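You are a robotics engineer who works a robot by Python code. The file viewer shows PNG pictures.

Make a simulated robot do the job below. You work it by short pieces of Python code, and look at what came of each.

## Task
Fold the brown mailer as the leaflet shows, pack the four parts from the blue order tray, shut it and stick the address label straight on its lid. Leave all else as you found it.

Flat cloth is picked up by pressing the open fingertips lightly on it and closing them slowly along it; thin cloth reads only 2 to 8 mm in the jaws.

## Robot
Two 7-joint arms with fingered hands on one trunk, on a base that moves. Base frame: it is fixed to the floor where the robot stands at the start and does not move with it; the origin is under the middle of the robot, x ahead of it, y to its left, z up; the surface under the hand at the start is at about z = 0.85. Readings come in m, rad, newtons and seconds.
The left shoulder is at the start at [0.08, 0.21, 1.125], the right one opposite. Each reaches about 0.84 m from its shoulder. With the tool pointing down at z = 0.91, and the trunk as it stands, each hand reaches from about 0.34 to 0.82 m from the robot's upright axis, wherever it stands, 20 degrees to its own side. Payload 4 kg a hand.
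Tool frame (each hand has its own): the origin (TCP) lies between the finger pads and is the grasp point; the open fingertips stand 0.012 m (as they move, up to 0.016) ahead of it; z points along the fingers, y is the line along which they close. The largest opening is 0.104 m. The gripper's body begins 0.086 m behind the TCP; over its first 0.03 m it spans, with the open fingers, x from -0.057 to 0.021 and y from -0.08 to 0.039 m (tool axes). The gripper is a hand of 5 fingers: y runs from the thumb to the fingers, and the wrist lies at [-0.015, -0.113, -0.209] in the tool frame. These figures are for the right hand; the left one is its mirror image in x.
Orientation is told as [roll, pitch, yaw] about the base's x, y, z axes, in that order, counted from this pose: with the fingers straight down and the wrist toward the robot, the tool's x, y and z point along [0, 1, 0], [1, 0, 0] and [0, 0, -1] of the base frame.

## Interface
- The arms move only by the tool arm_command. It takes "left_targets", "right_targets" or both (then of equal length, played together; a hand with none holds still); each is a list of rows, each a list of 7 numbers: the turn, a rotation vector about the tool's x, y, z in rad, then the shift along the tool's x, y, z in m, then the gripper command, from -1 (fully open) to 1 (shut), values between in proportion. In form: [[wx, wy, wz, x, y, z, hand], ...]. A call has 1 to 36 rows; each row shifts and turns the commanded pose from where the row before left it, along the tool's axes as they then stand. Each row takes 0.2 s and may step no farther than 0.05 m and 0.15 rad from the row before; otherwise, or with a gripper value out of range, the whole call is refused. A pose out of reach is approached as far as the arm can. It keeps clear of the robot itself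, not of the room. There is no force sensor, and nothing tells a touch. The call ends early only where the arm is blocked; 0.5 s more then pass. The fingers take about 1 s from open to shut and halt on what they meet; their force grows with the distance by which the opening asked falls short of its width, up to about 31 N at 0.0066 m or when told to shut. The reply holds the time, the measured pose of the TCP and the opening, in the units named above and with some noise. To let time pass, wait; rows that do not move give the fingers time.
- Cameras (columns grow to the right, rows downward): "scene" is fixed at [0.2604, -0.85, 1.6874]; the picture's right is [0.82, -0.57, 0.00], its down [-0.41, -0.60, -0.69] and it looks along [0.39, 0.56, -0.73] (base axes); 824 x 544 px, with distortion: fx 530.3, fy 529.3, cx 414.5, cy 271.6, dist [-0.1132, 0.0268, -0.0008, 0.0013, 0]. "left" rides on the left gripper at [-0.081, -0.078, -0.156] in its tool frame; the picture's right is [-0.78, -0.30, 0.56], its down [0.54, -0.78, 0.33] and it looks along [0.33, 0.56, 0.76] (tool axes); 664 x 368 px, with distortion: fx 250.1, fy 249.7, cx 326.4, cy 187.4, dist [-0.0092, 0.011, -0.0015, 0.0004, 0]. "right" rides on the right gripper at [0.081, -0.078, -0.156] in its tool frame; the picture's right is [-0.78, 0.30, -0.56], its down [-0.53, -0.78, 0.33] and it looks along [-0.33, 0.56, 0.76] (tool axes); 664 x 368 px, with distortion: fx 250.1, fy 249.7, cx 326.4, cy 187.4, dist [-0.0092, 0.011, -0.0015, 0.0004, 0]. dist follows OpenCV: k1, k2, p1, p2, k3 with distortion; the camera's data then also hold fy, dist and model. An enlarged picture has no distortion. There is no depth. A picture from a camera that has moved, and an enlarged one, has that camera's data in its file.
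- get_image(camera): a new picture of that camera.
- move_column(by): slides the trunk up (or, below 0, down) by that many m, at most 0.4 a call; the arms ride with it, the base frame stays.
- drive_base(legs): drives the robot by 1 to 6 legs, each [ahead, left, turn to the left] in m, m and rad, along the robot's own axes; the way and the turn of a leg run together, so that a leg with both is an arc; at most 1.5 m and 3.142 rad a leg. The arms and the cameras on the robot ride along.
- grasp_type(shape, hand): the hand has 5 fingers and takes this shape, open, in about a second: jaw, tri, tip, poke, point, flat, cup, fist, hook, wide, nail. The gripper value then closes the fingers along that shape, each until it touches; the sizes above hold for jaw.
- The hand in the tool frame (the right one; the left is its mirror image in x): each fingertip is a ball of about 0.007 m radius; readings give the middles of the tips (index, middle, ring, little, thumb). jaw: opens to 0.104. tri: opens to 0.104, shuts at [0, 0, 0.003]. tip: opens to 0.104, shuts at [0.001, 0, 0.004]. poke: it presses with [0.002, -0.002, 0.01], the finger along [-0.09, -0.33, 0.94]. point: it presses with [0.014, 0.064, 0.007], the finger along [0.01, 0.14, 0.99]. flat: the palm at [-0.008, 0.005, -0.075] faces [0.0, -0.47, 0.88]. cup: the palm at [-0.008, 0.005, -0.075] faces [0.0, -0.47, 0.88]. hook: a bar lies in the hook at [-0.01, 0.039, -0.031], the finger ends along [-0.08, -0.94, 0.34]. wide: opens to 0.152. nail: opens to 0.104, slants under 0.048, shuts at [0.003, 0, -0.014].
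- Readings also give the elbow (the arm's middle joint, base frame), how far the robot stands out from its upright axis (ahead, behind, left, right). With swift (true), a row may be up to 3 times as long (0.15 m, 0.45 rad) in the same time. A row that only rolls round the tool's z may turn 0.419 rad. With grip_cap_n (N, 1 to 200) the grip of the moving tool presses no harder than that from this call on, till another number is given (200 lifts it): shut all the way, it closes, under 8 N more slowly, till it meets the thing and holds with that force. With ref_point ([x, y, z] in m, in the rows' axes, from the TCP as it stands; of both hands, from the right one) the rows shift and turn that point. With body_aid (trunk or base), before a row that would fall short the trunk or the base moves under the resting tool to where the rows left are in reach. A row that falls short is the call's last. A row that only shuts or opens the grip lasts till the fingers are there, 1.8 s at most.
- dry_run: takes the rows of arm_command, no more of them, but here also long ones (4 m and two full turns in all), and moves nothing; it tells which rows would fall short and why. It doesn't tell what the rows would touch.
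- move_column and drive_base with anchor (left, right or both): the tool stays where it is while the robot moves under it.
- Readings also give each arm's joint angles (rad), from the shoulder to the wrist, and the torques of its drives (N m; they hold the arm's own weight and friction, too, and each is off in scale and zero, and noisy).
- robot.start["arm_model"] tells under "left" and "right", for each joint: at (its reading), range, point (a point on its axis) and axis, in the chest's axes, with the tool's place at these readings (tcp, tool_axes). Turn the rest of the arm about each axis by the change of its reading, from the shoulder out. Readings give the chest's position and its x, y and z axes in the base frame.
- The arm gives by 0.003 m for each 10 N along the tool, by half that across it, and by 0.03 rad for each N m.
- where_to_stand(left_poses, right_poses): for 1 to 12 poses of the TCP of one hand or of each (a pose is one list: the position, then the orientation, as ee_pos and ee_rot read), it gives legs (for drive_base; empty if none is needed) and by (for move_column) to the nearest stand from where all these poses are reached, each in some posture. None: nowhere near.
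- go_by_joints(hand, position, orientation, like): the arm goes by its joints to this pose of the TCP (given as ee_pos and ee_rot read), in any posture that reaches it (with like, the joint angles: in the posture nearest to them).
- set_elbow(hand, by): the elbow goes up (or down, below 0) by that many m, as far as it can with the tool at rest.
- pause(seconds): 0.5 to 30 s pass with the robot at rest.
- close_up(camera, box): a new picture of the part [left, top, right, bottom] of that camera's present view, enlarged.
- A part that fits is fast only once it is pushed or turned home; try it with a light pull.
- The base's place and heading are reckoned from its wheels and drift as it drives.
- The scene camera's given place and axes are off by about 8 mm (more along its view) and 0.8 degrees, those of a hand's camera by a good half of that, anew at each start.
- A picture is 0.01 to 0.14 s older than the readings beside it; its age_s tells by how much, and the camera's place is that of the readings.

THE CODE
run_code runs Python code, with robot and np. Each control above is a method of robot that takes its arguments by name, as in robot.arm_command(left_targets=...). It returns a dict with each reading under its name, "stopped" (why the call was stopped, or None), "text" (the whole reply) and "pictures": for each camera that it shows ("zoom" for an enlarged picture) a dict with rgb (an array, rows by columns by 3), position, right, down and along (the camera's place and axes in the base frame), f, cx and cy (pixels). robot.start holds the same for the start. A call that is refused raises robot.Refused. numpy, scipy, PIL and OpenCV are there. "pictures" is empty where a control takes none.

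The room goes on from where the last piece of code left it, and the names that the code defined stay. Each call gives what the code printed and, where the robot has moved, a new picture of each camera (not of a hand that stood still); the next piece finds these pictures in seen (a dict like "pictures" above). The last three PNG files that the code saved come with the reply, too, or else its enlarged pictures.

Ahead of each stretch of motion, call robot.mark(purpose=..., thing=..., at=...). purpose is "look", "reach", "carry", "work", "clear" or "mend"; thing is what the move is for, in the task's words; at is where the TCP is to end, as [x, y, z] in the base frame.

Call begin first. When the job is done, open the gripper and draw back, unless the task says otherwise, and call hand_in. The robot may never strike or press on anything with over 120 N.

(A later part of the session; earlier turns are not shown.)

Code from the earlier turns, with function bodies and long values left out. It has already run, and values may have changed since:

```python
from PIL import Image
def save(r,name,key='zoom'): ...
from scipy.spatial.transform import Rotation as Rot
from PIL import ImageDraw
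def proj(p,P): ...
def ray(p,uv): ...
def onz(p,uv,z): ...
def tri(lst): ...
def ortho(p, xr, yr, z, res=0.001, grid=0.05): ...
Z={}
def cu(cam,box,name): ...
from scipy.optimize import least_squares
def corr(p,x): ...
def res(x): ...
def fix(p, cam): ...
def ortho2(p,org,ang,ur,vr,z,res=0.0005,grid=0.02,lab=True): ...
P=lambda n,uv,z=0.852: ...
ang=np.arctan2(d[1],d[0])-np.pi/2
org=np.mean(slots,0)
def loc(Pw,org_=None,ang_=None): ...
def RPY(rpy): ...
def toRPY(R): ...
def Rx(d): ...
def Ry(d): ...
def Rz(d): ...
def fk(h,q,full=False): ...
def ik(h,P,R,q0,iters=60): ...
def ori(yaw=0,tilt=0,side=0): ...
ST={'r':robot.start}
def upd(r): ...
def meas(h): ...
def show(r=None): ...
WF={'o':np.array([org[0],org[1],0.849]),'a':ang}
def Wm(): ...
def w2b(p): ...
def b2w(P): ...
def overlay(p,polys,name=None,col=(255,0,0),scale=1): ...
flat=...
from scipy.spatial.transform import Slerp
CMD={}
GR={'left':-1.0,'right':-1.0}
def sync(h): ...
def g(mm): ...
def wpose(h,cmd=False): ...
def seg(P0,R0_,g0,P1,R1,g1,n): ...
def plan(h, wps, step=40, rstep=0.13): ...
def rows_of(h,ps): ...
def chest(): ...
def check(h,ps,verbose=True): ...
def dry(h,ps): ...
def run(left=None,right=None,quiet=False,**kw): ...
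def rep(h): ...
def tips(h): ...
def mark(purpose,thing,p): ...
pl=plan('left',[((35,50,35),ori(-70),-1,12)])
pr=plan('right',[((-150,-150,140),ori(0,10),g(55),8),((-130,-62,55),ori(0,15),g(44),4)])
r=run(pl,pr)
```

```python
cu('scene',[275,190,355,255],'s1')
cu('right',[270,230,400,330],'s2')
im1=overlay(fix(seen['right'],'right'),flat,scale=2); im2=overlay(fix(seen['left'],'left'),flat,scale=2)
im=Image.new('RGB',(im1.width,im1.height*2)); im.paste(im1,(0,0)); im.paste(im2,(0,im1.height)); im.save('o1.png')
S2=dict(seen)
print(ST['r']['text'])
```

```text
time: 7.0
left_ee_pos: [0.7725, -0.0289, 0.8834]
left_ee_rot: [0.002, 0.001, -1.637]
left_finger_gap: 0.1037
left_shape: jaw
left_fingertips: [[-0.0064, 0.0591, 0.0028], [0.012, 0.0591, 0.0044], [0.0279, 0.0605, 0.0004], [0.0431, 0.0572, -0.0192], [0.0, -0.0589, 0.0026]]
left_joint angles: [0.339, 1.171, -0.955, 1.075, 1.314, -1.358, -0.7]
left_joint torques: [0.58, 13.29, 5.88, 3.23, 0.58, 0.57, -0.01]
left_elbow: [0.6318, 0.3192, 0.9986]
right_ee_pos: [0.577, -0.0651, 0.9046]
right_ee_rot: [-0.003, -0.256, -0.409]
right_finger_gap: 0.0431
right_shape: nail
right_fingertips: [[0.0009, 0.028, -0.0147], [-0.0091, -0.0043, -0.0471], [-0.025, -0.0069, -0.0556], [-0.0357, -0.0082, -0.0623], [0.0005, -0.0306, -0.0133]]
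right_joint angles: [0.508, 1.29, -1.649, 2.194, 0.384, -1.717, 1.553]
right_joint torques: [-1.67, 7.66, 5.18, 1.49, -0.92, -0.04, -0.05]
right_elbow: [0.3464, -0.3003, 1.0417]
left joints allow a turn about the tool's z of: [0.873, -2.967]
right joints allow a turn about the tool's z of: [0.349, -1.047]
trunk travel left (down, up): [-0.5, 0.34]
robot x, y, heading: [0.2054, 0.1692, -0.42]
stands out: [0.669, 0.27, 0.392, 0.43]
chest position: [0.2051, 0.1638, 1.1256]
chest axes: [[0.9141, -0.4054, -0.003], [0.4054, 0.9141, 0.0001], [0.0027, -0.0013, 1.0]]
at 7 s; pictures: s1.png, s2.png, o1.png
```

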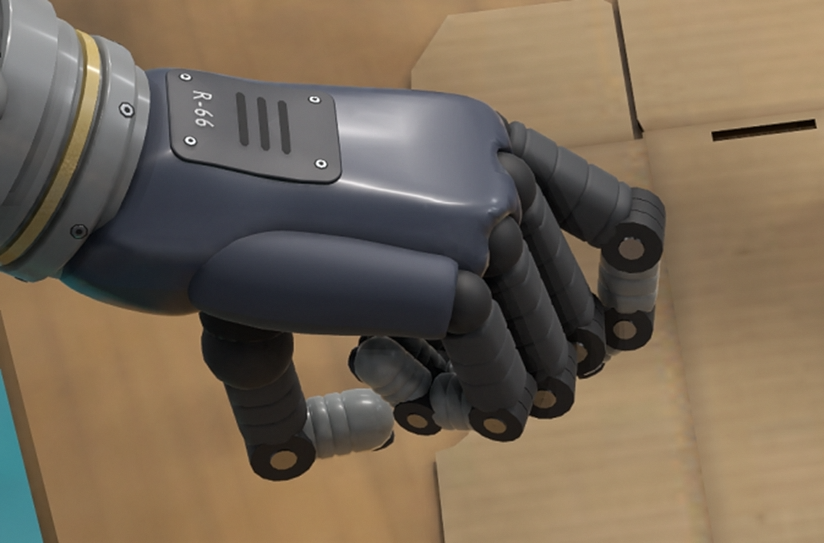

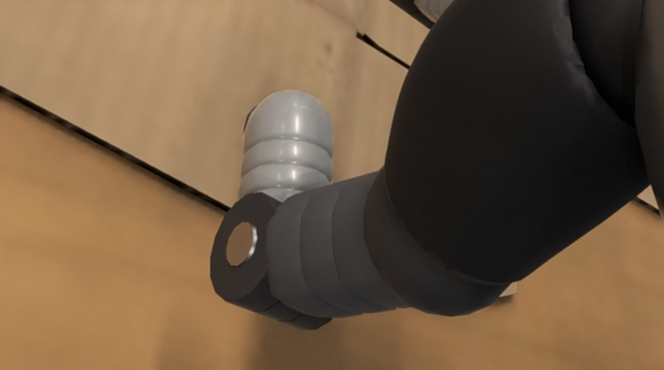

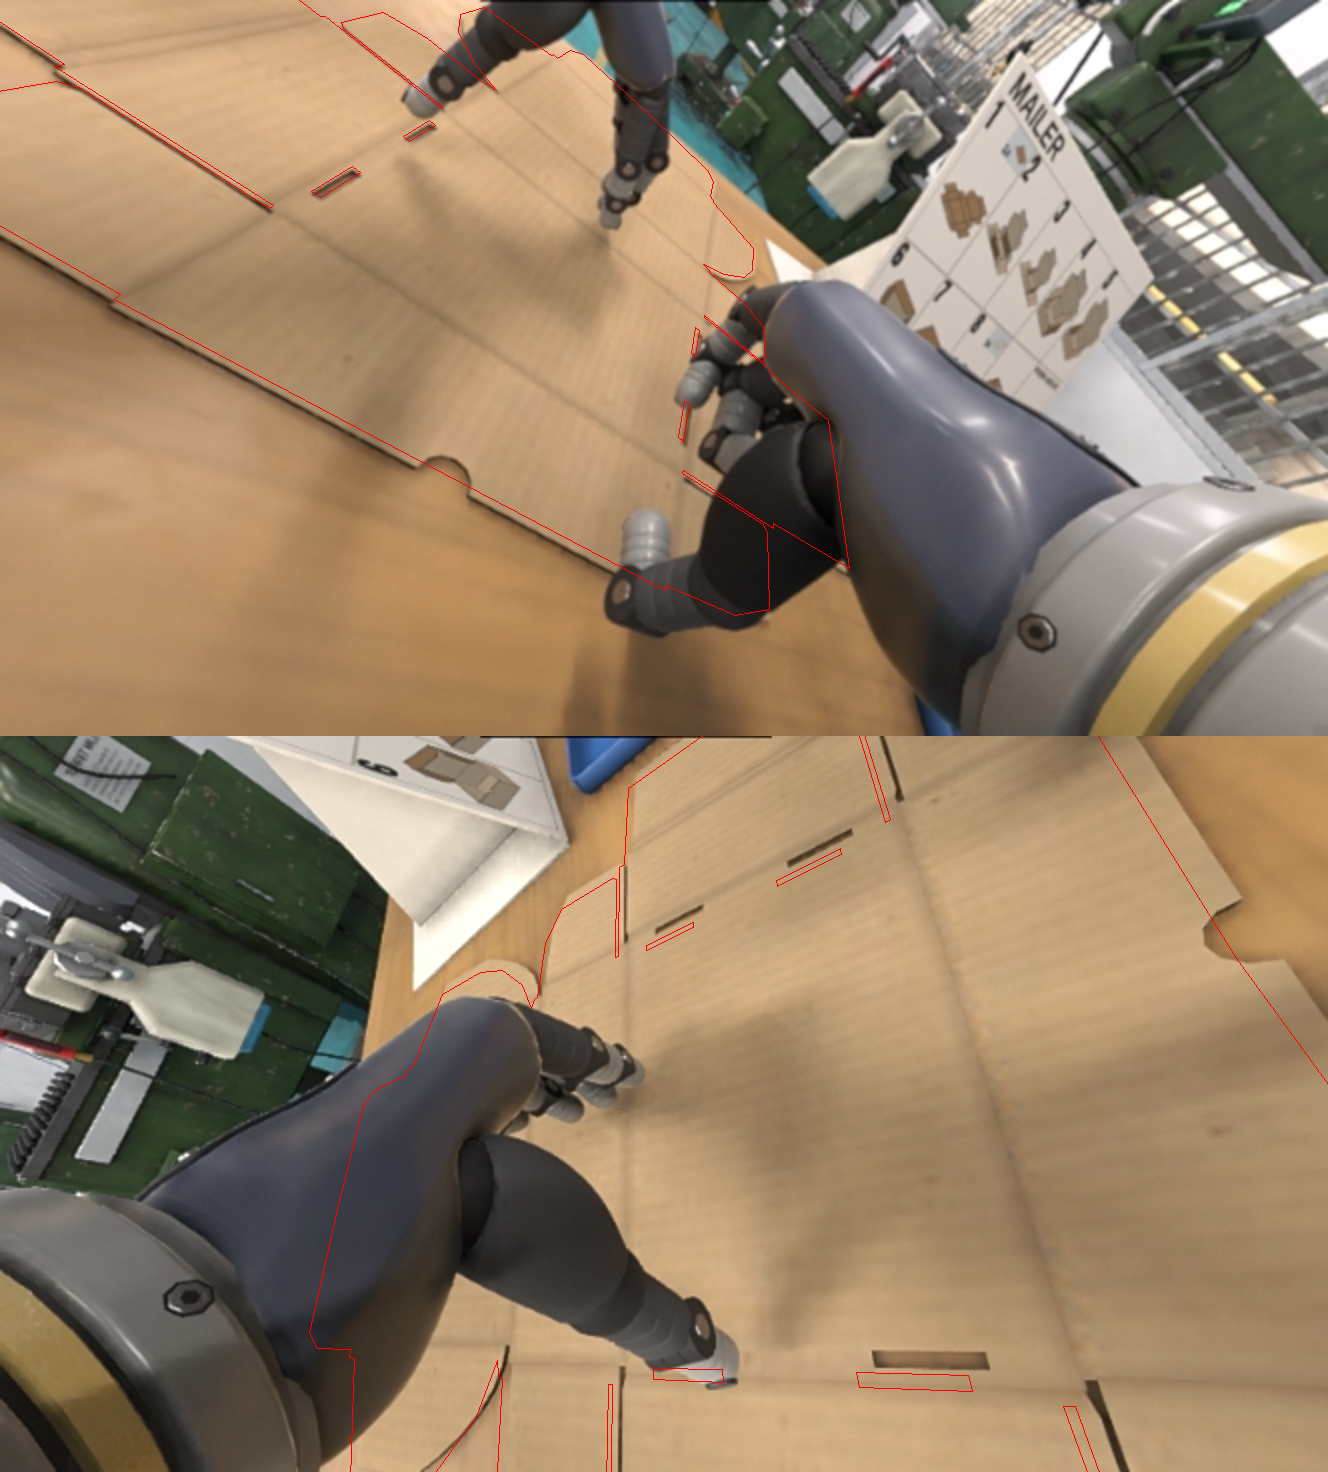

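```python
def mk(p,pts_b,name,rad=None):
    im=Image.fromarray(p['rgb']); d=ImageDraw.Draw(im)
    for Pb in pts_b:
        uv=proj(p,Pb); z=(Pb-p['position'])@p['along']; rr=p['f']*0.007/z
        if np.abs(uv).max()<3000:
            d.ellipse([uv[0]-rr,uv[1]-rr,uv[0]+rr,uv[1]+rr],outline=(255,0,0)); d.point(tuple(uv),fill=(0,255,0))
    im.save(name)
cu('left',[270,140,400,340],'lt'); mk(fix(Z['lt'],'left'),w2b(tips('left')),'lt.png')
cu('right',[280,160,400,320],'rt'); mk(fix(Z['rt'],'right'),w2b(tips('right')),'rt.png')
cu('scene',[280,170,440,260],'st'); mk(fix(Z['st'],'scene'),np.vstack([w2b(tips('right')),w2b(tips('left'))]),'st.png')
```

```text
at 7 s; pictures: lt.png, rt.png, st.png
```

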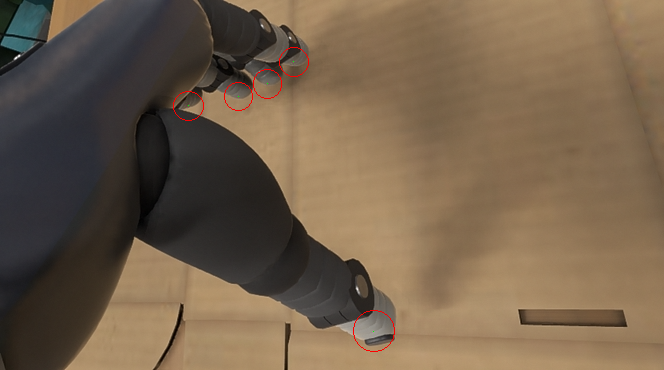

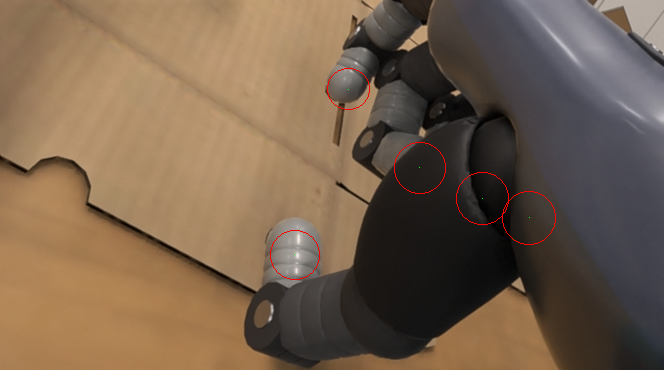

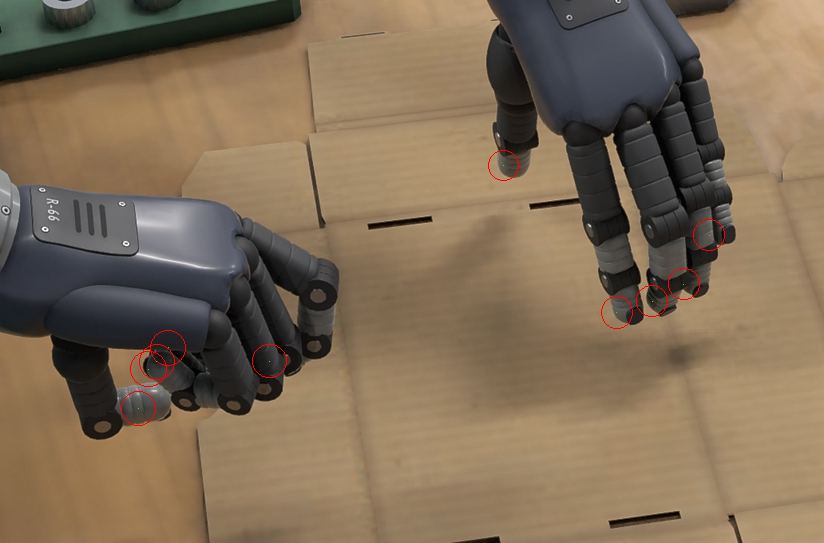

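```python
def corrc(p,x):
    # correction given in the camera's own axes
    B=np.array([p['right'],p['down'],p['along']]).T
    return corr(p,np.concatenate([B@x[:3],B@x[3:6]]))
h2=lambda u,v,off=0:((u+0.5)/2-0.5,(v-off+0.5)/2-0.5)
Z['L2']=S2['left'];Z['R2']=S2['right']
# (picture, camera, epoch, group, [(uv,(u,v))])
OB=[('a1','scene',0,None,[((95,213),(-145.3,-112.5)),((119,301),(-140,-157.5)),((163,348),(-127,-182.3)),((292,328),(-81,-182.3)),((360,501),(-68.4,-262)),((755,439),(68.4,-262)),((340,167),(-54.6,-107)),((631,134),(54.6,-111))]),
('a2','scene',0,None,[((364,393),(127.5,-182.3)),((241,410),(81.5,-182.3))]),
('a3','scene',0,None,[((86,295),(-145.3,112.5)),((234,64),(-68.4,262)),((533,29),(68.4,262)),((90,228),(-140,157.5)),((116,186),(-127,182.3)),((303,269),(-54.6,111))]),
('b1','right',0,0,[((163,141),(-145.3,-112.5)),((269,250),(-140,-157.5)),((361,302),(-127,-182.3)),((497,279),(-81,-182.3)),((448,104),(-54.6,-107))]),
('b2','right',0,0,[((230,347),(-68.4,-262)),((490,269),(68.4,-262))]),
('b3','right',0,0,[((329,219),(127.5,-182.3)),((249,233),(81.5,-182.3))]),
('c1','left',0,1,[((524,327),(-145.3,112.5)),((396,347),(-140,157.5)),((324,340),(-127,182.3)),((129,288),(-68.4,262)),((105,96),(68.4,262)),((471,154),(-54.6,111))]),
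('c2','left',0,1,[((114,314),(-145.3,112.5)),((573,208),(-145.3,10.7))]),
('r1','right',1,2,[((413,346),(-68.4,-262)),((559,213),(68.4,-262)),((146,320),(-127,-182.3)),((229,263),(-81,-182.3)),((496,84),(127.5,-182.3))]),
('R2','right',1,3,[(h2(112,303),(-145.3,112.5)),(h2(272,208),(-76,113.5)),(h2(336,182),(-39.5,109)),(h2(420,131),(39.5,109))]),
('rt','right',1,3,[((27,170),(-145.3,10.7)),((89,203),(-145.3,-10.7)),((338,182),(-76,-113.5))]),
('lt','left',1,4,[((520,309),(-24,107)),((625,310),(-54.6,107)),((627,327),(-54.6,111)),((519,325),(-24,111)),((182,304),(147,105.5)),((288,323),(76.5,113.5))]),
('L2','left',1,4,[(h2(820,848,736),(-39.5,-109)),(h2(679,919,736),(39.5,-109)),(h2(1241,899,736),(-145.3,-10.7)),(h2(1284,961,736),(-145.3,10.7)),(h2(1090,1381,736),(-76,113.5)),(h2(900,800,736),(-76,-113.5)),(h2(626,942,736),(76.5,-113.5))]),
]
tl=w2b(tips('left')); tr_=w2b(tips('right')); Rl=meas('left')[1]; Rr=meas('right')[1]
dF=Rl@np.array([0,0.5,0.87]); dT=Rl@np.array([0,0,1.]); dTr=Rr@np.array([0,0.95,0.3]); dIr=Rr@np.array([0,-0.9,0.4])
TO=[('lt','left',(293,50),tl[0],dF),('lt','left',(268,70),tl[1],dF),('lt','left',(240,83),tl[2],dF),('lt','left',(375,322),tl[4],dT),
('rt','right',(294,243),tr_[4],dTr),('rt','right',(346,85),tr_[0],dIr),
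('st','scene',(514,163),tl[4],dT),('st','scene',(627,310),tl[0],dF),('st','scene',(662,301),tl[1],dF),('st','scene',(153,404),tr_[4],dTr)]
ci={'scene':0,'right':1,'left':2}
def unpack(x): return x[:18].reshape(3,6),x[18:21],x[21:24],x[24],x[25],x[26],x[27:57].reshape(5,6)
def Wp(uv,f,z,sc_):
    c,s=np.cos(f[2]),np.sin(f[2]); u,v=np.array(uv)*sc_/1000; return np.array([f[0]+c*u-s*v,f[1]+s*u+c*v,z])
def res2(x,pr_=False):
    C,f0,f1,z,sc_,k,N=unpack(x); r=[]
    for n,cam,ep,gp,l in OB:
        p=corrc(Z[n],C[ci[cam]]+(N[gp] if gp is not None else 0))
        e=[(proj(p,Wp(m,f1 if ep else f0,z,sc_))-uv) for uv,m in l]
        r+=list(np.ravel(e)/(0.7 if n in('L2','R2') else 1.5))
        if pr_: print(n,np.abs(e).max().round(1))
    for n,cam,uv,Pt,dd in TO:
        Pt=Pt+k*dd
        if cam=='scene':
            c,s=np.cos(f0[2]-f1[2]),np.sin(f0[2]-f1[2]); d=Pt[:2]-f1[:2]; Pt=np.array([f0[0]+c*d[0]-s*d[1],f0[1]+s*d[0]+c*d[1],Pt[2]])
        e=proj(corrc(Z[n],C[ci[cam]]),Pt)-uv; r+=list(e/2.5)
        if pr_: print(n,e.round(1))
    r+=list(C[0,:3]/0.01)+list(C[0,3:]/0.008)
    for c in (1,2): r+=list(C[c,:3]/0.006)+list(C[c,3:]/0.004)
    r+=list((f1-f0)/[0.006,0.006,0.008])+[(sc_-1)/0.01,(k-0.002)/0.002]+list((N/[0.002,0.002,0.002,0.0006,0.0006,0.0006]).ravel())
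    return np.array(r)
x0=np.concatenate([np.zeros(18),[org[0],org[1],ang]*2,[0.852,1,0.002],np.zeros(30)])
s=least_squares(res2,x0,x_scale=0.001,loss='soft_l1'); C,f0,f1,z,sc_,k,N=unpack(s.x); res2(s.x,True)
print(s.cost,C.round(4),f0,f1,z,sc_,k,N.round(4)); print(np.sqrt(np.diag(np.linalg.inv(s.jac.T@s.jac)))[18:27].round(4))
```

```text
a1 1.2
a2 0.7
a3 2.1
b1 1.9
b2 1.0
b3 1.1
c1 4.1
c2 2.2
r1 1.9
R2 1.2
rt 3.2
lt 2.6
L2 1.4
lt [2.1 1.3]
lt [0.8 3.4]
lt [-0.3  2.6]
lt [-0.  -5.9]
rt [1.  0.2]
rt [1.2 0.7]
st [-0.3  0.6]
st [0.6 0.2]
st [ 0.7 -2.1]
st [ 0.5 -1.1]
37.859191786780144 [[ 0.0006  0.0049 -0.0002  0.0054  0.0016  0.0002]
 [ 0.0054 -0.0016 -0.0084  0.0005  0.0031 -0.0035]
 [-0.0048 -0.0003 -0.0008  0.0005  0.0039  0.0017]] [ 0.72000281 -0.06104092 -0.40929031] [ 0.71743522 -0.0625568  -0.41365113] 0.8516822550170691 1.001812403934841 0.0011165440272951032 [[ 0.0007 -0.0003  0.0005 -0.     -0.0001 -0.0002]
 [ 0.0012  0.0002 -0.0002 -0.     -0.0001 -0.0003]
 [ 0.0007 -0.0005  0.0005 -0.0001 -0.0001 -0.0001]
 [-0.0005 -0.0001 -0.0019 -0.0003  0.0001  0.0003]
 [-0.0009 -0.0009  0.0003 -0.0002 -0.      0.0001]]
[0.0013 0.0012 0.0029 0.0006 0.0007 0.0027 0.0009 0.0021 0.0006]
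at 7 s; pictures: none, as the robot has not moved
```

```python
CAL=C.copy(); F0=f0.copy(); F1=f1.copy()
def fix(p,cam):
    q=corrc(p,CAL[ci[cam]])
    if cam=='scene':
        R=Rz(np.degrees(F1[2]-F0[2]))
        for k_ in ['right','down','along']: q[k_]=R@q[k_]
        q['position']=R@(q['position']-[F0[0],F0[1],0])+[F1[0],F1[1],0]
    return q
WF['o']=np.array([F1[0],F1[1],0.8488]); WF['a']=F1[2]
def ontool(h,p,uv,x=0):
    P_,R=meas(h); o,d=ray(p,uv); o=R.T@(o-P_); d=R.T@d; return (o+d*(x/1000-o[0])/d[0])*1000
ps=fix(Z['s1'],'scene'); pr2=fix(Z['s2'],'right')
print('pin scene',ontool('right',ps,(283,460),-8),'pin cam',ontool('right',pr2,(238,243),8))
print('ball scene',ontool('right',ps,(367,417),0),'ball cam',ontool('right',pr2,(289,133),0))
print('nail',ontool('right',ps,(393,436),-4),ontool('right',ps,(378,449),-4),ontool('right',pr2,(254,106),4),ontool('right',pr2,(245,130),4))
print('thumb mcp',ontool('right',ps,(248,345),0))
print('index pins',ontool('right',ps,(629,248),-6),ontool('right',ps,(625,329),-6))
print('little pin',ontool('right',ps,(494,425),-47),'ring',ontool('right',ps,(545,398),-33),'mid',ontool('right',ps,(583,352),-18))
print(wpose('right'),wpose('left')[0])
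cu('scene',[292,226,322,252],'s3')
```

```text
pin scene [ -8.         -51.1110852  -16.79080645] pin cam [  8.         -52.53695725 -21.1040386 ]
ball scene [-1.11022302e-13 -2.84958116e+01 -1.46099446e+01] ball cam [  0.         -29.63040327 -11.50379139]
nail [ -4.         -23.90234006  -9.15574388] [ -4.         -29.09862924  -6.58164587] [  4.         -25.1657062   -2.48830279] [  4.         -29.98944702  -2.30764904]
thumb mcp [  0.         -45.81349265 -49.70069903]
index pins [ -6.          53.84354586 -45.00403446] [ -6.          43.58478027 -20.17720685]
little pin [-47.          11.93089684 -39.57316116] ring [-33.          23.11081281 -30.35232962] mid [-18.          33.7766062  -27.71873698]
(array([-127.56856881,  -58.77737502,   55.8       ]), array([[-0.00389146,  0.9674001 ,  0.25322302],
       [ 0.99998822,  0.00449954, -0.00182225],
       [-0.00290223,  0.25321295, -0.96740621]])) [36.89205397 52.95173289 34.6       ]
at 7 s; pictures: s3.png
```

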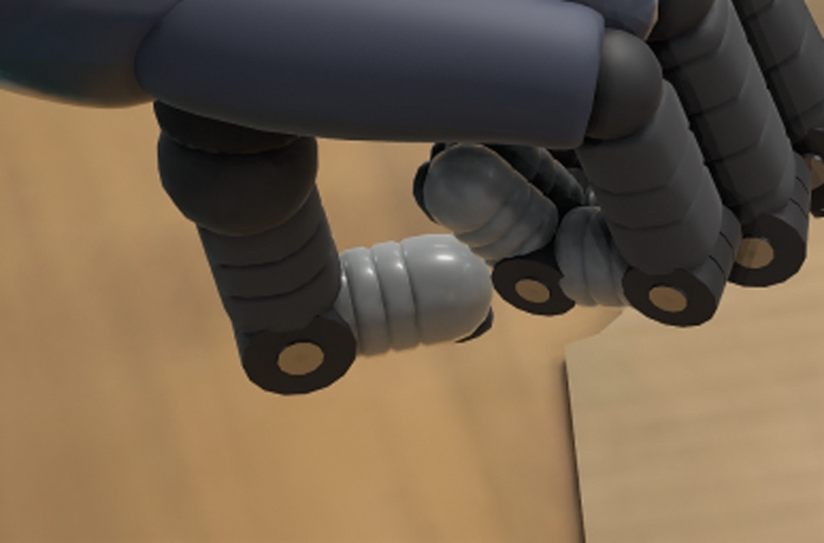

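```python
sync('left');sync('right')
def force(h,tau0):
    c,Rc=chest(); q=np.array(ST['r'][h+'_joint angles']); p,r_,pts,axs=fk(h,q,True)
    J=np.cross(axs,p-pts); dt=np.array(ST['r'][h+'_joint torques'])-tau0
    w=np.array([1,1,1.5,1.5,4,4,4.])
    F=np.linalg.lstsq(J*w[:,None],dt*w,rcond=None)[0]; return (Wm().T@Rc@F).round(1)
def tau(h): return np.array(ST['r'][h+'_joint torques'])
mark('reach','front wall of the brown mailer',(-129,-60,-3))
r=run(plan('left',[((35,52,19),ori(-70),-1,3),((35,52,17),None,None,2)]),plan('right',[((-129,-60,8),ori(0,4),None,3),((-129,-60,1),None,None,2)]))
tl0,tr0=tau('left'),tau('right'); print(tl0,tr0,r['right_fingertips'][4],r['left_fingertips'])
r=run(plan('left',[((35,52,12),None,None,2)]),plan('right',[((-129,-60,-3),None,None,2)]))
print(force('left',tl0),force('right',tr0),r['right_fingertips'][4],r['left_fingertips'])
cu('scene',[295,232,355,272],'s3');cu('right',[270,230,400,330],'s2')
```

```text
left at [36.2 52.  17.4] err [1.2 0.  0.4] rot err [ 0.1 -0.1 -0.1] gap 103.7 q [ 0.34  1.13 -0.96  1.07  1.3  -1.33 -0.72]
right at [-127.5  -59.3    1.7] err [1.5 0.7 0.7] rot err [ 0.2 -0.4 -0.1] gap 43.1 q [ 0.56  1.2  -1.7   2.07  0.46 -1.59  1.49]
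[ 0.79 13.15  6.02  3.47  0.62  0.55 -0.05] [-1.2   7.1   4.88  2.16 -0.83  0.03  0.01] [0.0005, -0.0306, -0.0133] [[-0.0064, 0.0591, 0.0028], [0.012, 0.0591, 0.0044], [0.0279, 0.0605, 0.0004], [0.0431, 0.0572, -0.0192], [0.0, -0.0589, 0.0026]]
left at [36.4 51.2 14.6] err [ 1.4 -0.8  2.6] rot err [-0.3 -0.4 -0.3] gap 103.6 q [ 0.34  1.12 -0.96  1.07  1.29 -1.32 -0.73]
right at [-128.   -60.1   -2.6] err [ 1.  -0.1  0.4] rot err [ 0.2 -0.5 -0.1] gap 43.1 q [ 0.56  1.19 -1.71  2.06  0.45 -1.58  1.49]
[ 0.5 -0.9 -4.2] [ 0.5  0.4 -0.9] [0.0005, -0.0306, -0.0133] [[-0.0064, 0.0591, 0.0028], [0.012, 0.0591, 0.0044], [0.0279, 0.0605, 0.0004], [0.0431, 0.0572, -0.0192], [0.0, -0.0589, 0.0026]]
at 9 s; pictures: scene, right, left, s3.png, s2.png
```

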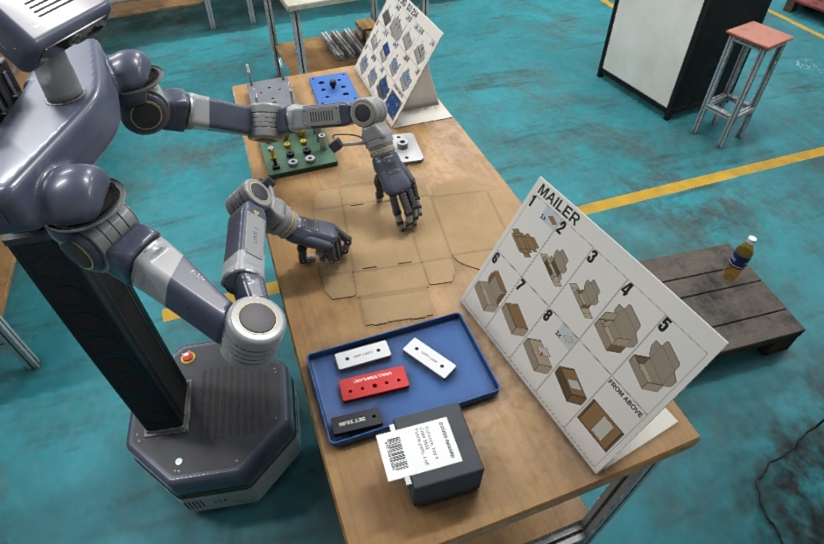

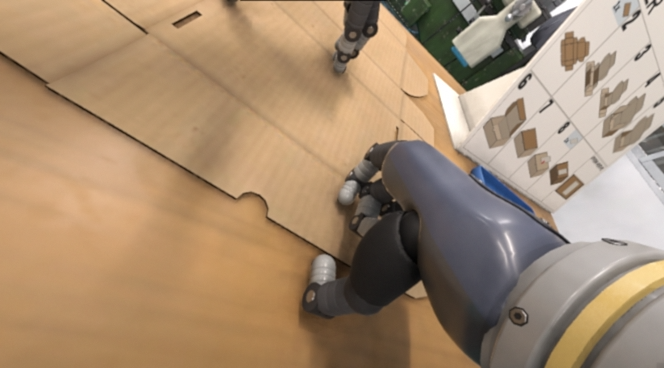

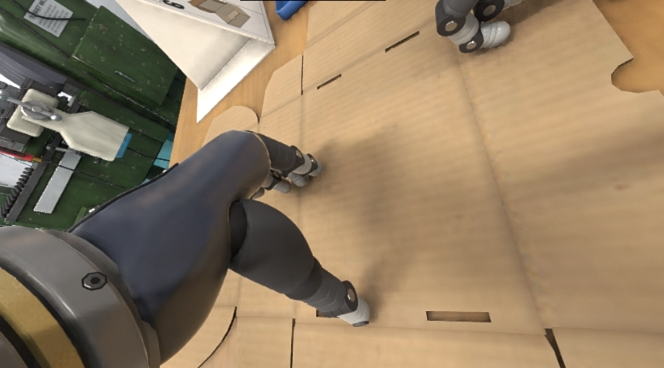

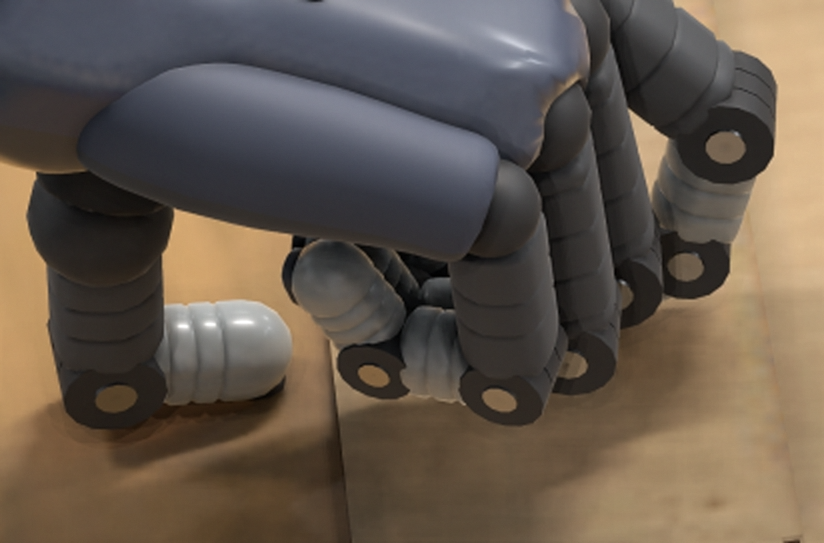

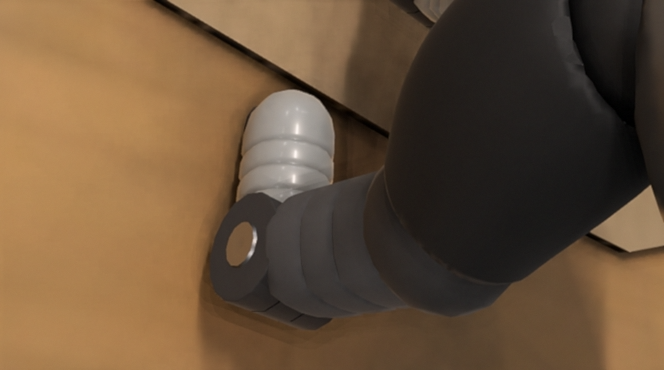

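```python
r=run(plan('left',[((35,52,10),None,None,1)]),plan('right',[((-129,-60,-5.2),None,None,1)]))
print(force('left',tl0),force('right',tr0),r['right_fingertips'],r['left_fingertips'])
```

```text
left at [35.3 51.6 14.2] err [ 0.3 -0.4  4.2] rot err [-0.5 -0.6 -0.1] gap 103.3 q [ 0.34  1.12 -0.96  1.07  1.3  -1.32 -0.73]
right at [-129.3  -58.9   -3.4] err [-0.3  1.1  1.8] rot err [ 0.2 -0.5 -0.1] gap 43.2 q [ 0.56  1.19 -1.71  2.06  0.44 -1.58  1.49]
[ 0.4 -0.9 -6.8] [ 0.4  0.1 -3.3] [[0.0009, 0.028, -0.0147], [-0.0091, -0.0043, -0.0471], [-0.025, -0.0069, -0.0556], [-0.0357, -0.0082, -0.0623], [0.0001, -0.0296, -0.0145]] [[-0.0064, 0.0591, 0.0028], [0.0115, 0.0586, 0.0027], [0.0279, 0.0605, 0.0004], [0.0431, 0.0572, -0.0192], [0.0, -0.0589, 0.0026]]
at 10 s; pictures: scene
```

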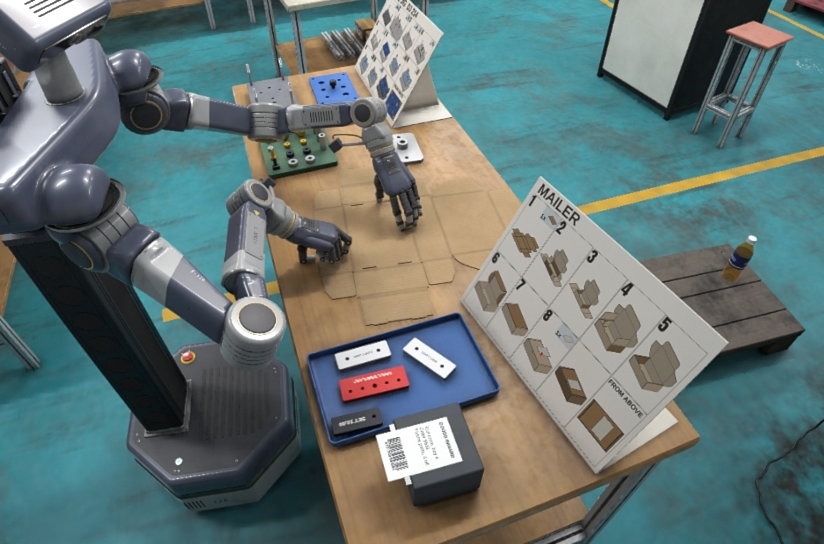

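```python
mark('work','front wall of the brown mailer',(-116,-60,-5))
r=run(None,plan('right',[((-116,-60,-5.2),None,None,5)]))
print(force('left',tl0),force('right',tr0),r['right_fingertips'])
cu('scene',[295,232,355,272],'s3');cu('right',[200,180,400,330],'s2')
```

```text
right at [-118.5  -58.6   -4.2] err [-2.5  1.4  1. ] rot err [ 0.3 -0.2 -0.1] gap 44.1 q [ 0.56  1.19 -1.69  2.02  0.47 -1.55  1.46]
[-0.5 -1.  -6.9] [ 5.8  1.5 -4.9] [[0.0009, 0.028, -0.0147], [-0.0091, -0.0043, -0.0471], [-0.025, -0.0069, -0.0556], [-0.0357, -0.0082, -0.0623], [0.0015, -0.0301, -0.0145]]
at 11 s; pictures: scene, right, s3.png, s2.png
```

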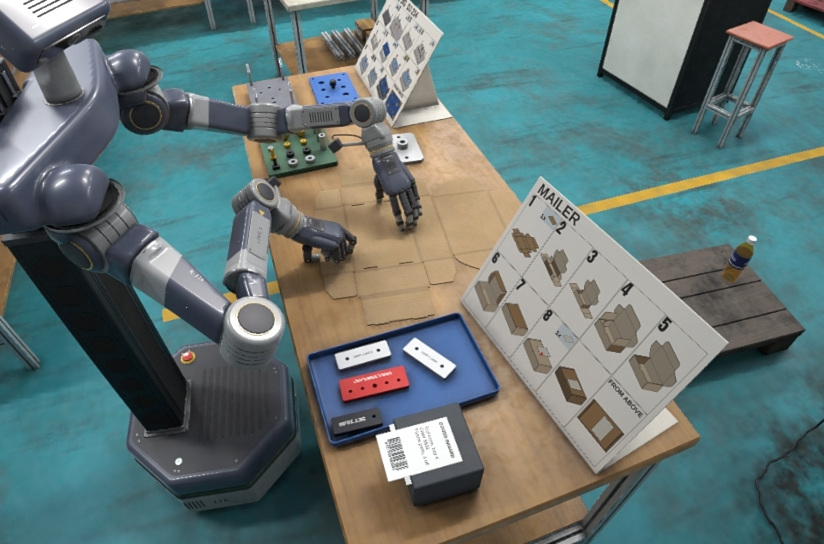

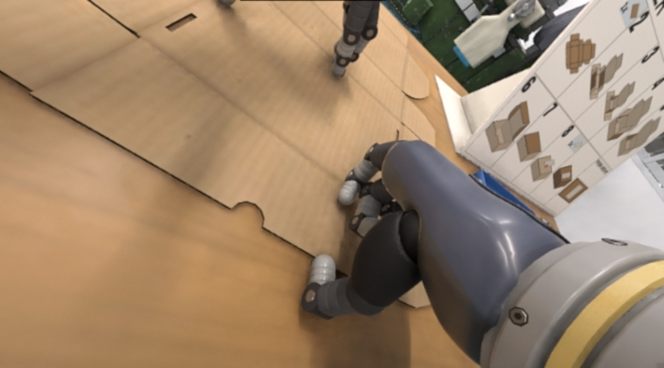

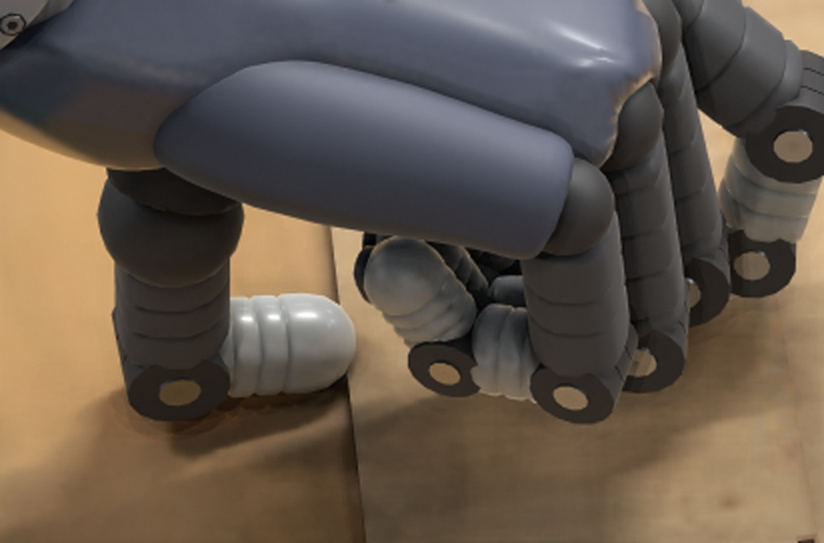

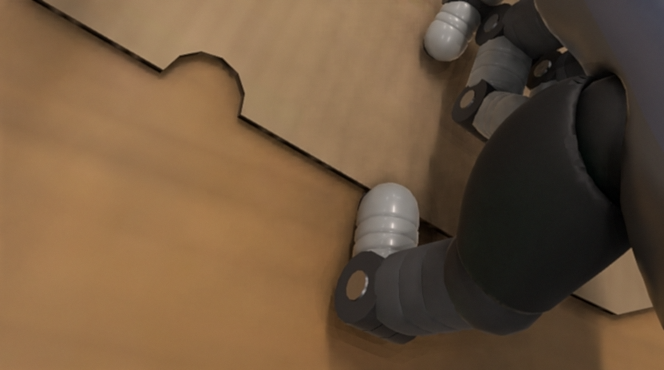

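```python
r=run(None,plan('right',[((-116,-60,-1),None,None,2),((-115,-60,8),ori(0,5),None,3)]))
print(force('left',tl0),force('right',tr0),r['right_fingertips'])
cu('scene',[295,232,375,302],'s3');cu('right',[200,180,400,330],'s2')
```

```text
right at [-115.1  -58.6    8.5] err [-0.1  1.4  0.5] rot err [-0.1 -0.1 -0.2] gap 44.4 q [ 0.55  1.23 -1.66  2.04  0.49 -1.58  1.47]
[-1.  -0.4 -7.9] [-0.4  0.2  1.2] [[0.0009, 0.028, -0.0147], [-0.0091, -0.0043, -0.0471], [-0.025, -0.0069, -0.0556], [-0.0357, -0.0082, -0.0623], [0.0015, -0.0301, -0.0145]]
at 12 s; pictures: scene, right, s3.png, s2.png
```

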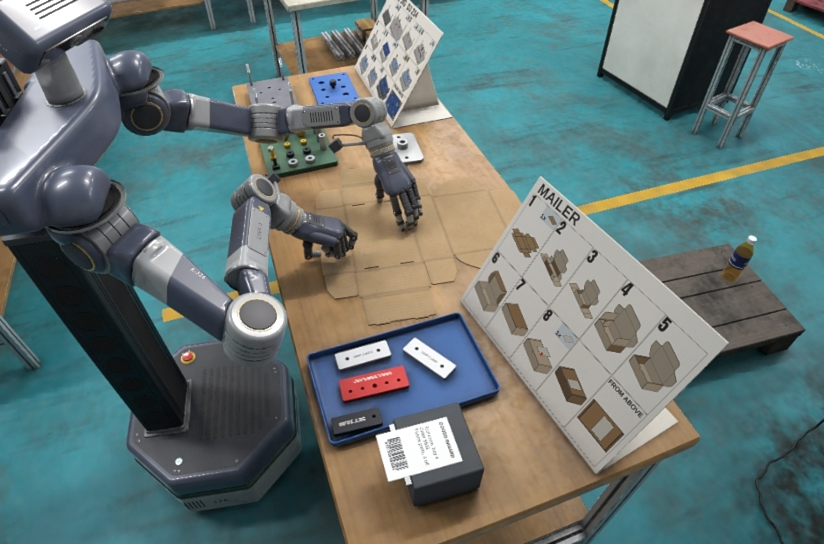

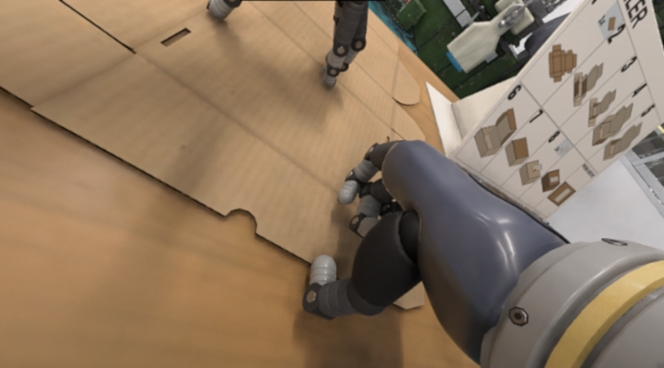

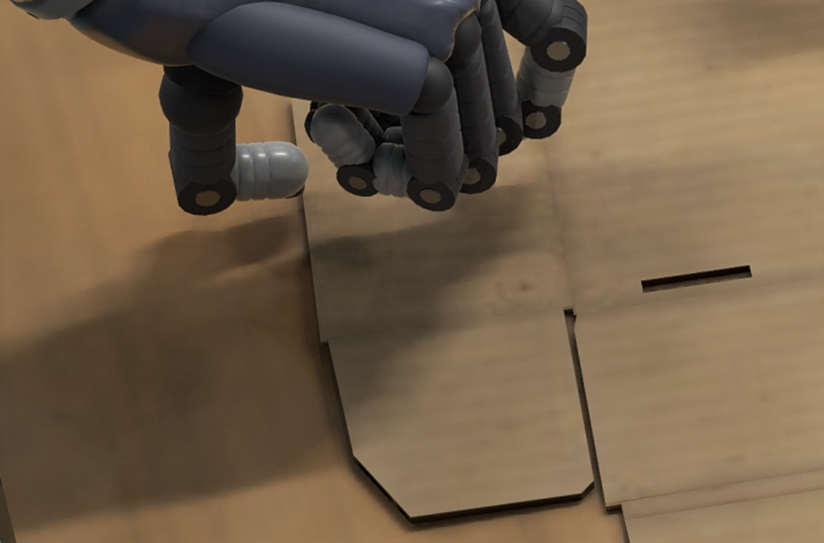

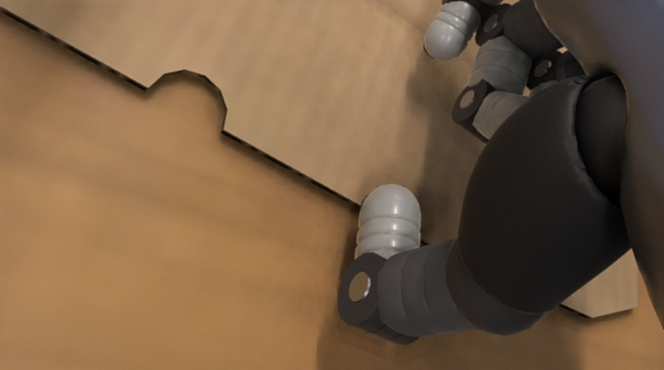

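```python
def T4(R=np.eye(3),t=(0,0,0)):
    M=np.eye(4);M[:3,:3]=R;M[:3,3]=t;return M
def hinge(pt,ax,deg):
    R=Rot.from_rotvec(np.array(ax,float)*np.radians(deg)).as_matrix(); pt=np.array(pt,float); return T4(R,pt-R@pt)
BX=dict(u=0,v=0,yaw=0,z=0,front=0,back=0,lid=0,tuck=0,efL=0,efR=0,ebL=0,ebR=0,sL=0,sR=0,rL=0,rR=0,iL=0,iR=0,wL=0,wR=0)
HZ=1.5
def frames(b):
    F={}; F['base']=T4(Rz(b['yaw']),(b['u'],b['v'],b['z']))
    F['front']=F['base']@hinge((-74.5,0,HZ),(0,1,0),b['front'])
    F['back']=F['base']@hinge((74.5,0,HZ),(0,-1,0),b['back'])
    F['lid']=F['back']@hinge((146,0,HZ),(0,-1,0),b['lid'])
    F['tuck']=F['lid']@hinge((290,0,HZ),(0,-1,0),b['tuck'])
    for S,s in (('L',1),('R',-1)):
        F['ef'+S]=F['front']@hinge((0,s*113,HZ),(s,0,0),b['ef'+S])
        F['eb'+S]=F['back']@hinge((0,s*113,HZ),(s,0,0),b['eb'+S])
        F['w'+S]=F['lid']@hinge((0,s*104,HZ),(s,0,0),b['w'+S])
        F['s'+S]=F['base']@hinge((0,s*116.5,HZ),(s,0,0),b['s'+S])
        F['r'+S]=F['s'+S]@hinge((0,s*187,HZ),(s,0,0),b['r'+S])
        F['i'+S]=F['r'+S]@hinge((0,s*194,HZ),(s,0,0),b['i'+S])
    return F
PAN={'base':[(-74.5,-116.5),(74.5,-116.5),(74.5,116.5),(-74.5,116.5)],
'front':[(-74.5,-113),(-145.3,-112.5),(-145.3,-10.7),(-138,-8),(-134.7,0),(-138,8),(-145.3,10.7),(-145.3,112.5),(-74.5,113)],
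'back':[(74.5,-113),(146,-112.5),(146,112.5),(74.5,113)],'lid':[(146,-105),(290,-105),(290,105),(146,105)],
'tuck':[(290,-100.5),(340,-100),(351,-95),(355,-85),(355,85),(351,95),(340,100),(290,100.5)]}
for S,s in (('L',1),('R',-1)):
    m=lambda l:[(u,s*v) for u,v in l]
    PAN['ef'+S]=m([(-142.6,113),(-140,157.5),(-127,182.3),(-81,182.3),(-77.4,178.4),(-77.4,113)])
    PAN['eb'+S]=m([(143.3,113),(140.3,157.5),(127.5,182.3),(81.5,182.3),(77.8,178.4),(77.8,113)])
    PAN['w'+S]=m([(148,105),(152,118),(162,133),(185,155),(212,166.7),(261,166.7),(284,105)])
    PAN['s'+S]=m([(-75,116.5),(-75.3,187.8),(75.3,187.8),(75,116.5)])
    PAN['r'+S]=m([(-71.5,187),(-71.3,194),(71.3,194),(71.5,187)])
    PAN['i'+S]=m([(-71.3,194),(-68.4,262),(-53,262),(-51,266),(-27,266),(-25,262),(25,262),(27,266),(51,266),(53,262),(68.4,262),(71.3,194)])
def pt(F,k,u,v,z=3): return (F[k]@np.array([u,v,z,1.]))[:3]
def polys(b,z=3,only=None):
    F=frames(b); out=[]
    for k,l in PAN.items():
        if only and k not in only: continue
        out.append([pt(F,k,u,v,z) for u,v in l+l[:1]])
    for s in (1,-1):
        for t in (1,-1): out.append([pt(F,'base',u,v) for u,v in [(s*24,t*107),(s*54.6,t*107),(s*54.6,t*111),(s*24,t*111),(s*24,t*107)]])
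    return out
def fitbox(b,free,obs_,pr_=True):
    # obs_: (fixed picture, uv, panel, (u,v[,z]))
    def f(x):
        bb=dict(b); bb.update(zip(free,x)); F=frames(bb)
        return np.concatenate([proj(p,w2b(pt(F,k,*m)))-uv for p,uv,k,m in obs_])
    s=least_squares(f,[b[k] for k in free]); bb=dict(b); bb.update(zip(free,[float(v) for v in s.x]))
    if pr_: print({k:round(bb[k],1) for k in free},'res',np.abs(s.fun).reshape(-1,2).max(1).round(1))
    return bb
def view(cam,box,name,b=None,**kw):
    cu(cam,box,name); Z[name]=fix(Z[name],cam)
    if b is not None: overlay(Z[name],polys(b,**kw),name+'.png')
view('scene',[295,160,535,335],'v1',BX); view('left',[250,0,664,368],'v2',BX); view('right',[0,0,420,320],'v3',BX)
```

```text
at 12 s; pictures: v1.png, v2.png, v3.png
```

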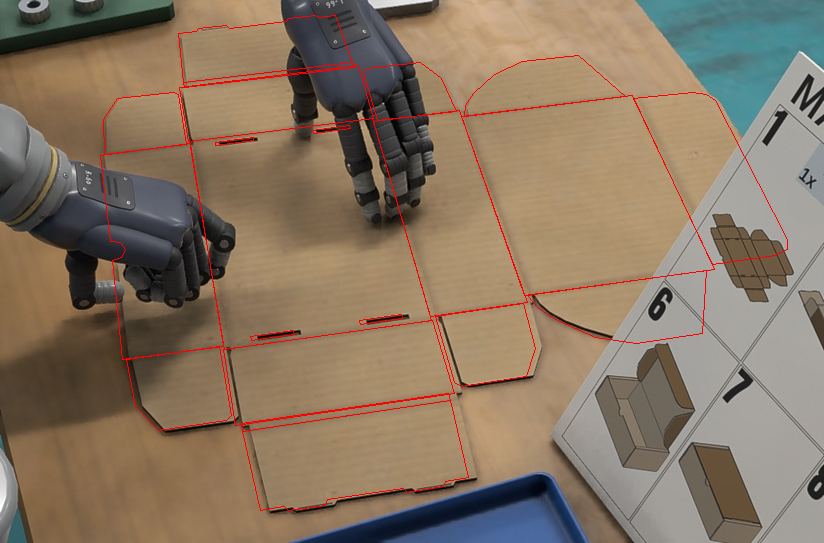

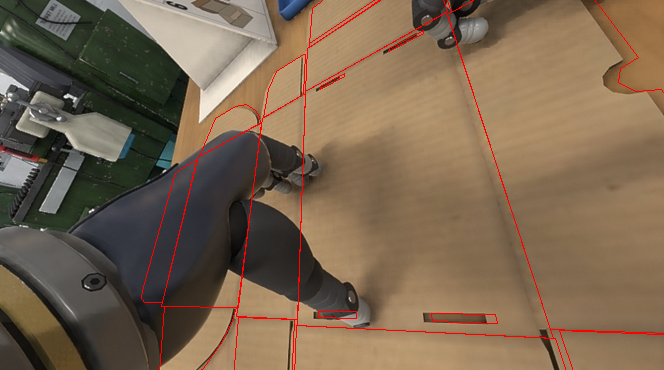

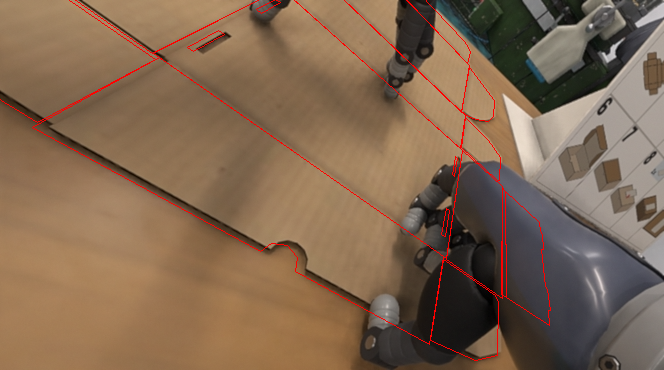

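```python
view('right',[200,180,400,330],'s2')
view('scene',[295,232,375,302],'s3')
o=[(Z['v1'],(477,478),'iR',(68.4,-262)),(Z['v1'],(271,511),'iR',(-68.4,-262)),(Z['v1'],(534,376),'ebR',(127.5,-182.3)),(Z['v2'],(424,313),'base',(-24,107)),(Z['v2'],(486,314),'base',(-54.6,107)),
(Z['s3'],(641,281),'base',(-54.6,-107)),(Z['s3'],(749,266),'base',(-24,-107)),(Z['s3'],(319,341),'front',(-145.3,-112.5)),(Z['s3'],(413,516),'efR',(-127,-182.3)),(Z['s2'],(147,87),'front',(-145.3,10.7)),(Z['s2'],(224,130),'front',(-145.3,-10.7)),(Z['v2'],(623,60),'front',(-145.3,-10.7))]
BX=fitbox(BX,['u','v','yaw','front'],o)
print(tips('right')[4],tips('left')); rep('left')
```

```text
{'u': 3.7, 'v': -1.2, 'yaw': 0.5, 'front': 1.4} res [0.8 0.4 0.5 2.9 3.9 2.4 1.6 2.4 3.2 2.  4.5 4.2]
[-146.33318943  -57.02241293   20.26574456] [[ 50.18592193  -7.03594413  13.48930176]
 [ 67.26495899  -1.31324558  12.30304114]
 [ 82.89680879   3.32343487  16.11440132]
 [ 95.86879357  11.8076096   35.75711981]
 [ 16.13932018 106.11806915  12.07572853]]
left at [36.1 50.8 15.5] err [ 1.1 -1.2  5.5] rot err [-0.6 -0.6 -0.1] gap 103.9 q [ 0.34  1.12 -0.96  1.08  1.3  -1.32 -0.73]
at 12 s; pictures: s2.png, s3.png
```

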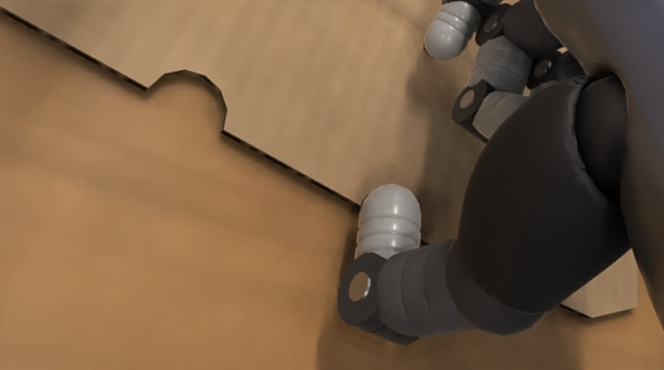

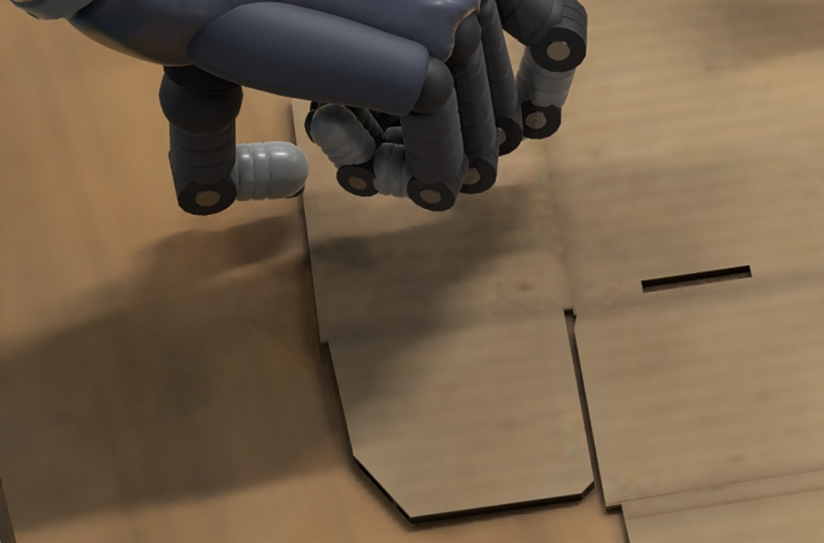

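```python
def drive(leg,**kw):
    c0,R0c=chest(); rel={h:(R0c.T@(CMD[h][0]-c0),R0c.T@CMD[h][1]) for h in CMD}
    r=upd(robot.drive_base(legs=[leg],**kw)); c1,R1c=chest()
    for h in CMD: CMD[h]=(c1+R1c@rel[h][0],R1c@rel[h][1])
    print(r['stopped'],r['robot x, y, heading']); rep('left');rep('right'); return r
mark('carry','brown mailer',(-44,40,14))
r=drive([-0.079,-0.012,0.0])
BX['u']-=79;BX['v']-=12
view('scene',[255,160,515,345],'v1',BX); view('left',[250,0,664,368],'v2',BX); view('right',[0,0,420,320],'v3',BX)
```

```text
None [0.1226, 0.1841, -0.418]
left at [-41.5  40.7  15.2] err [ 2.4 -0.4  4. ] rot err [-0.8 -0.4 -0.4] gap 103.6 q [ 0.34  1.12 -0.96  1.07  1.3  -1.32 -0.74]
right at [-192.1  -71.3    7.7] err [ 1.7 -0.2 -1.5] rot err [ 0.  -0.2 -0.1] gap 44.4 q [ 0.55  1.23 -1.66  2.04  0.49 -1.57  1.47]
at 14 s; pictures: scene, right, left, v1.png, v2.png, v3.png
```

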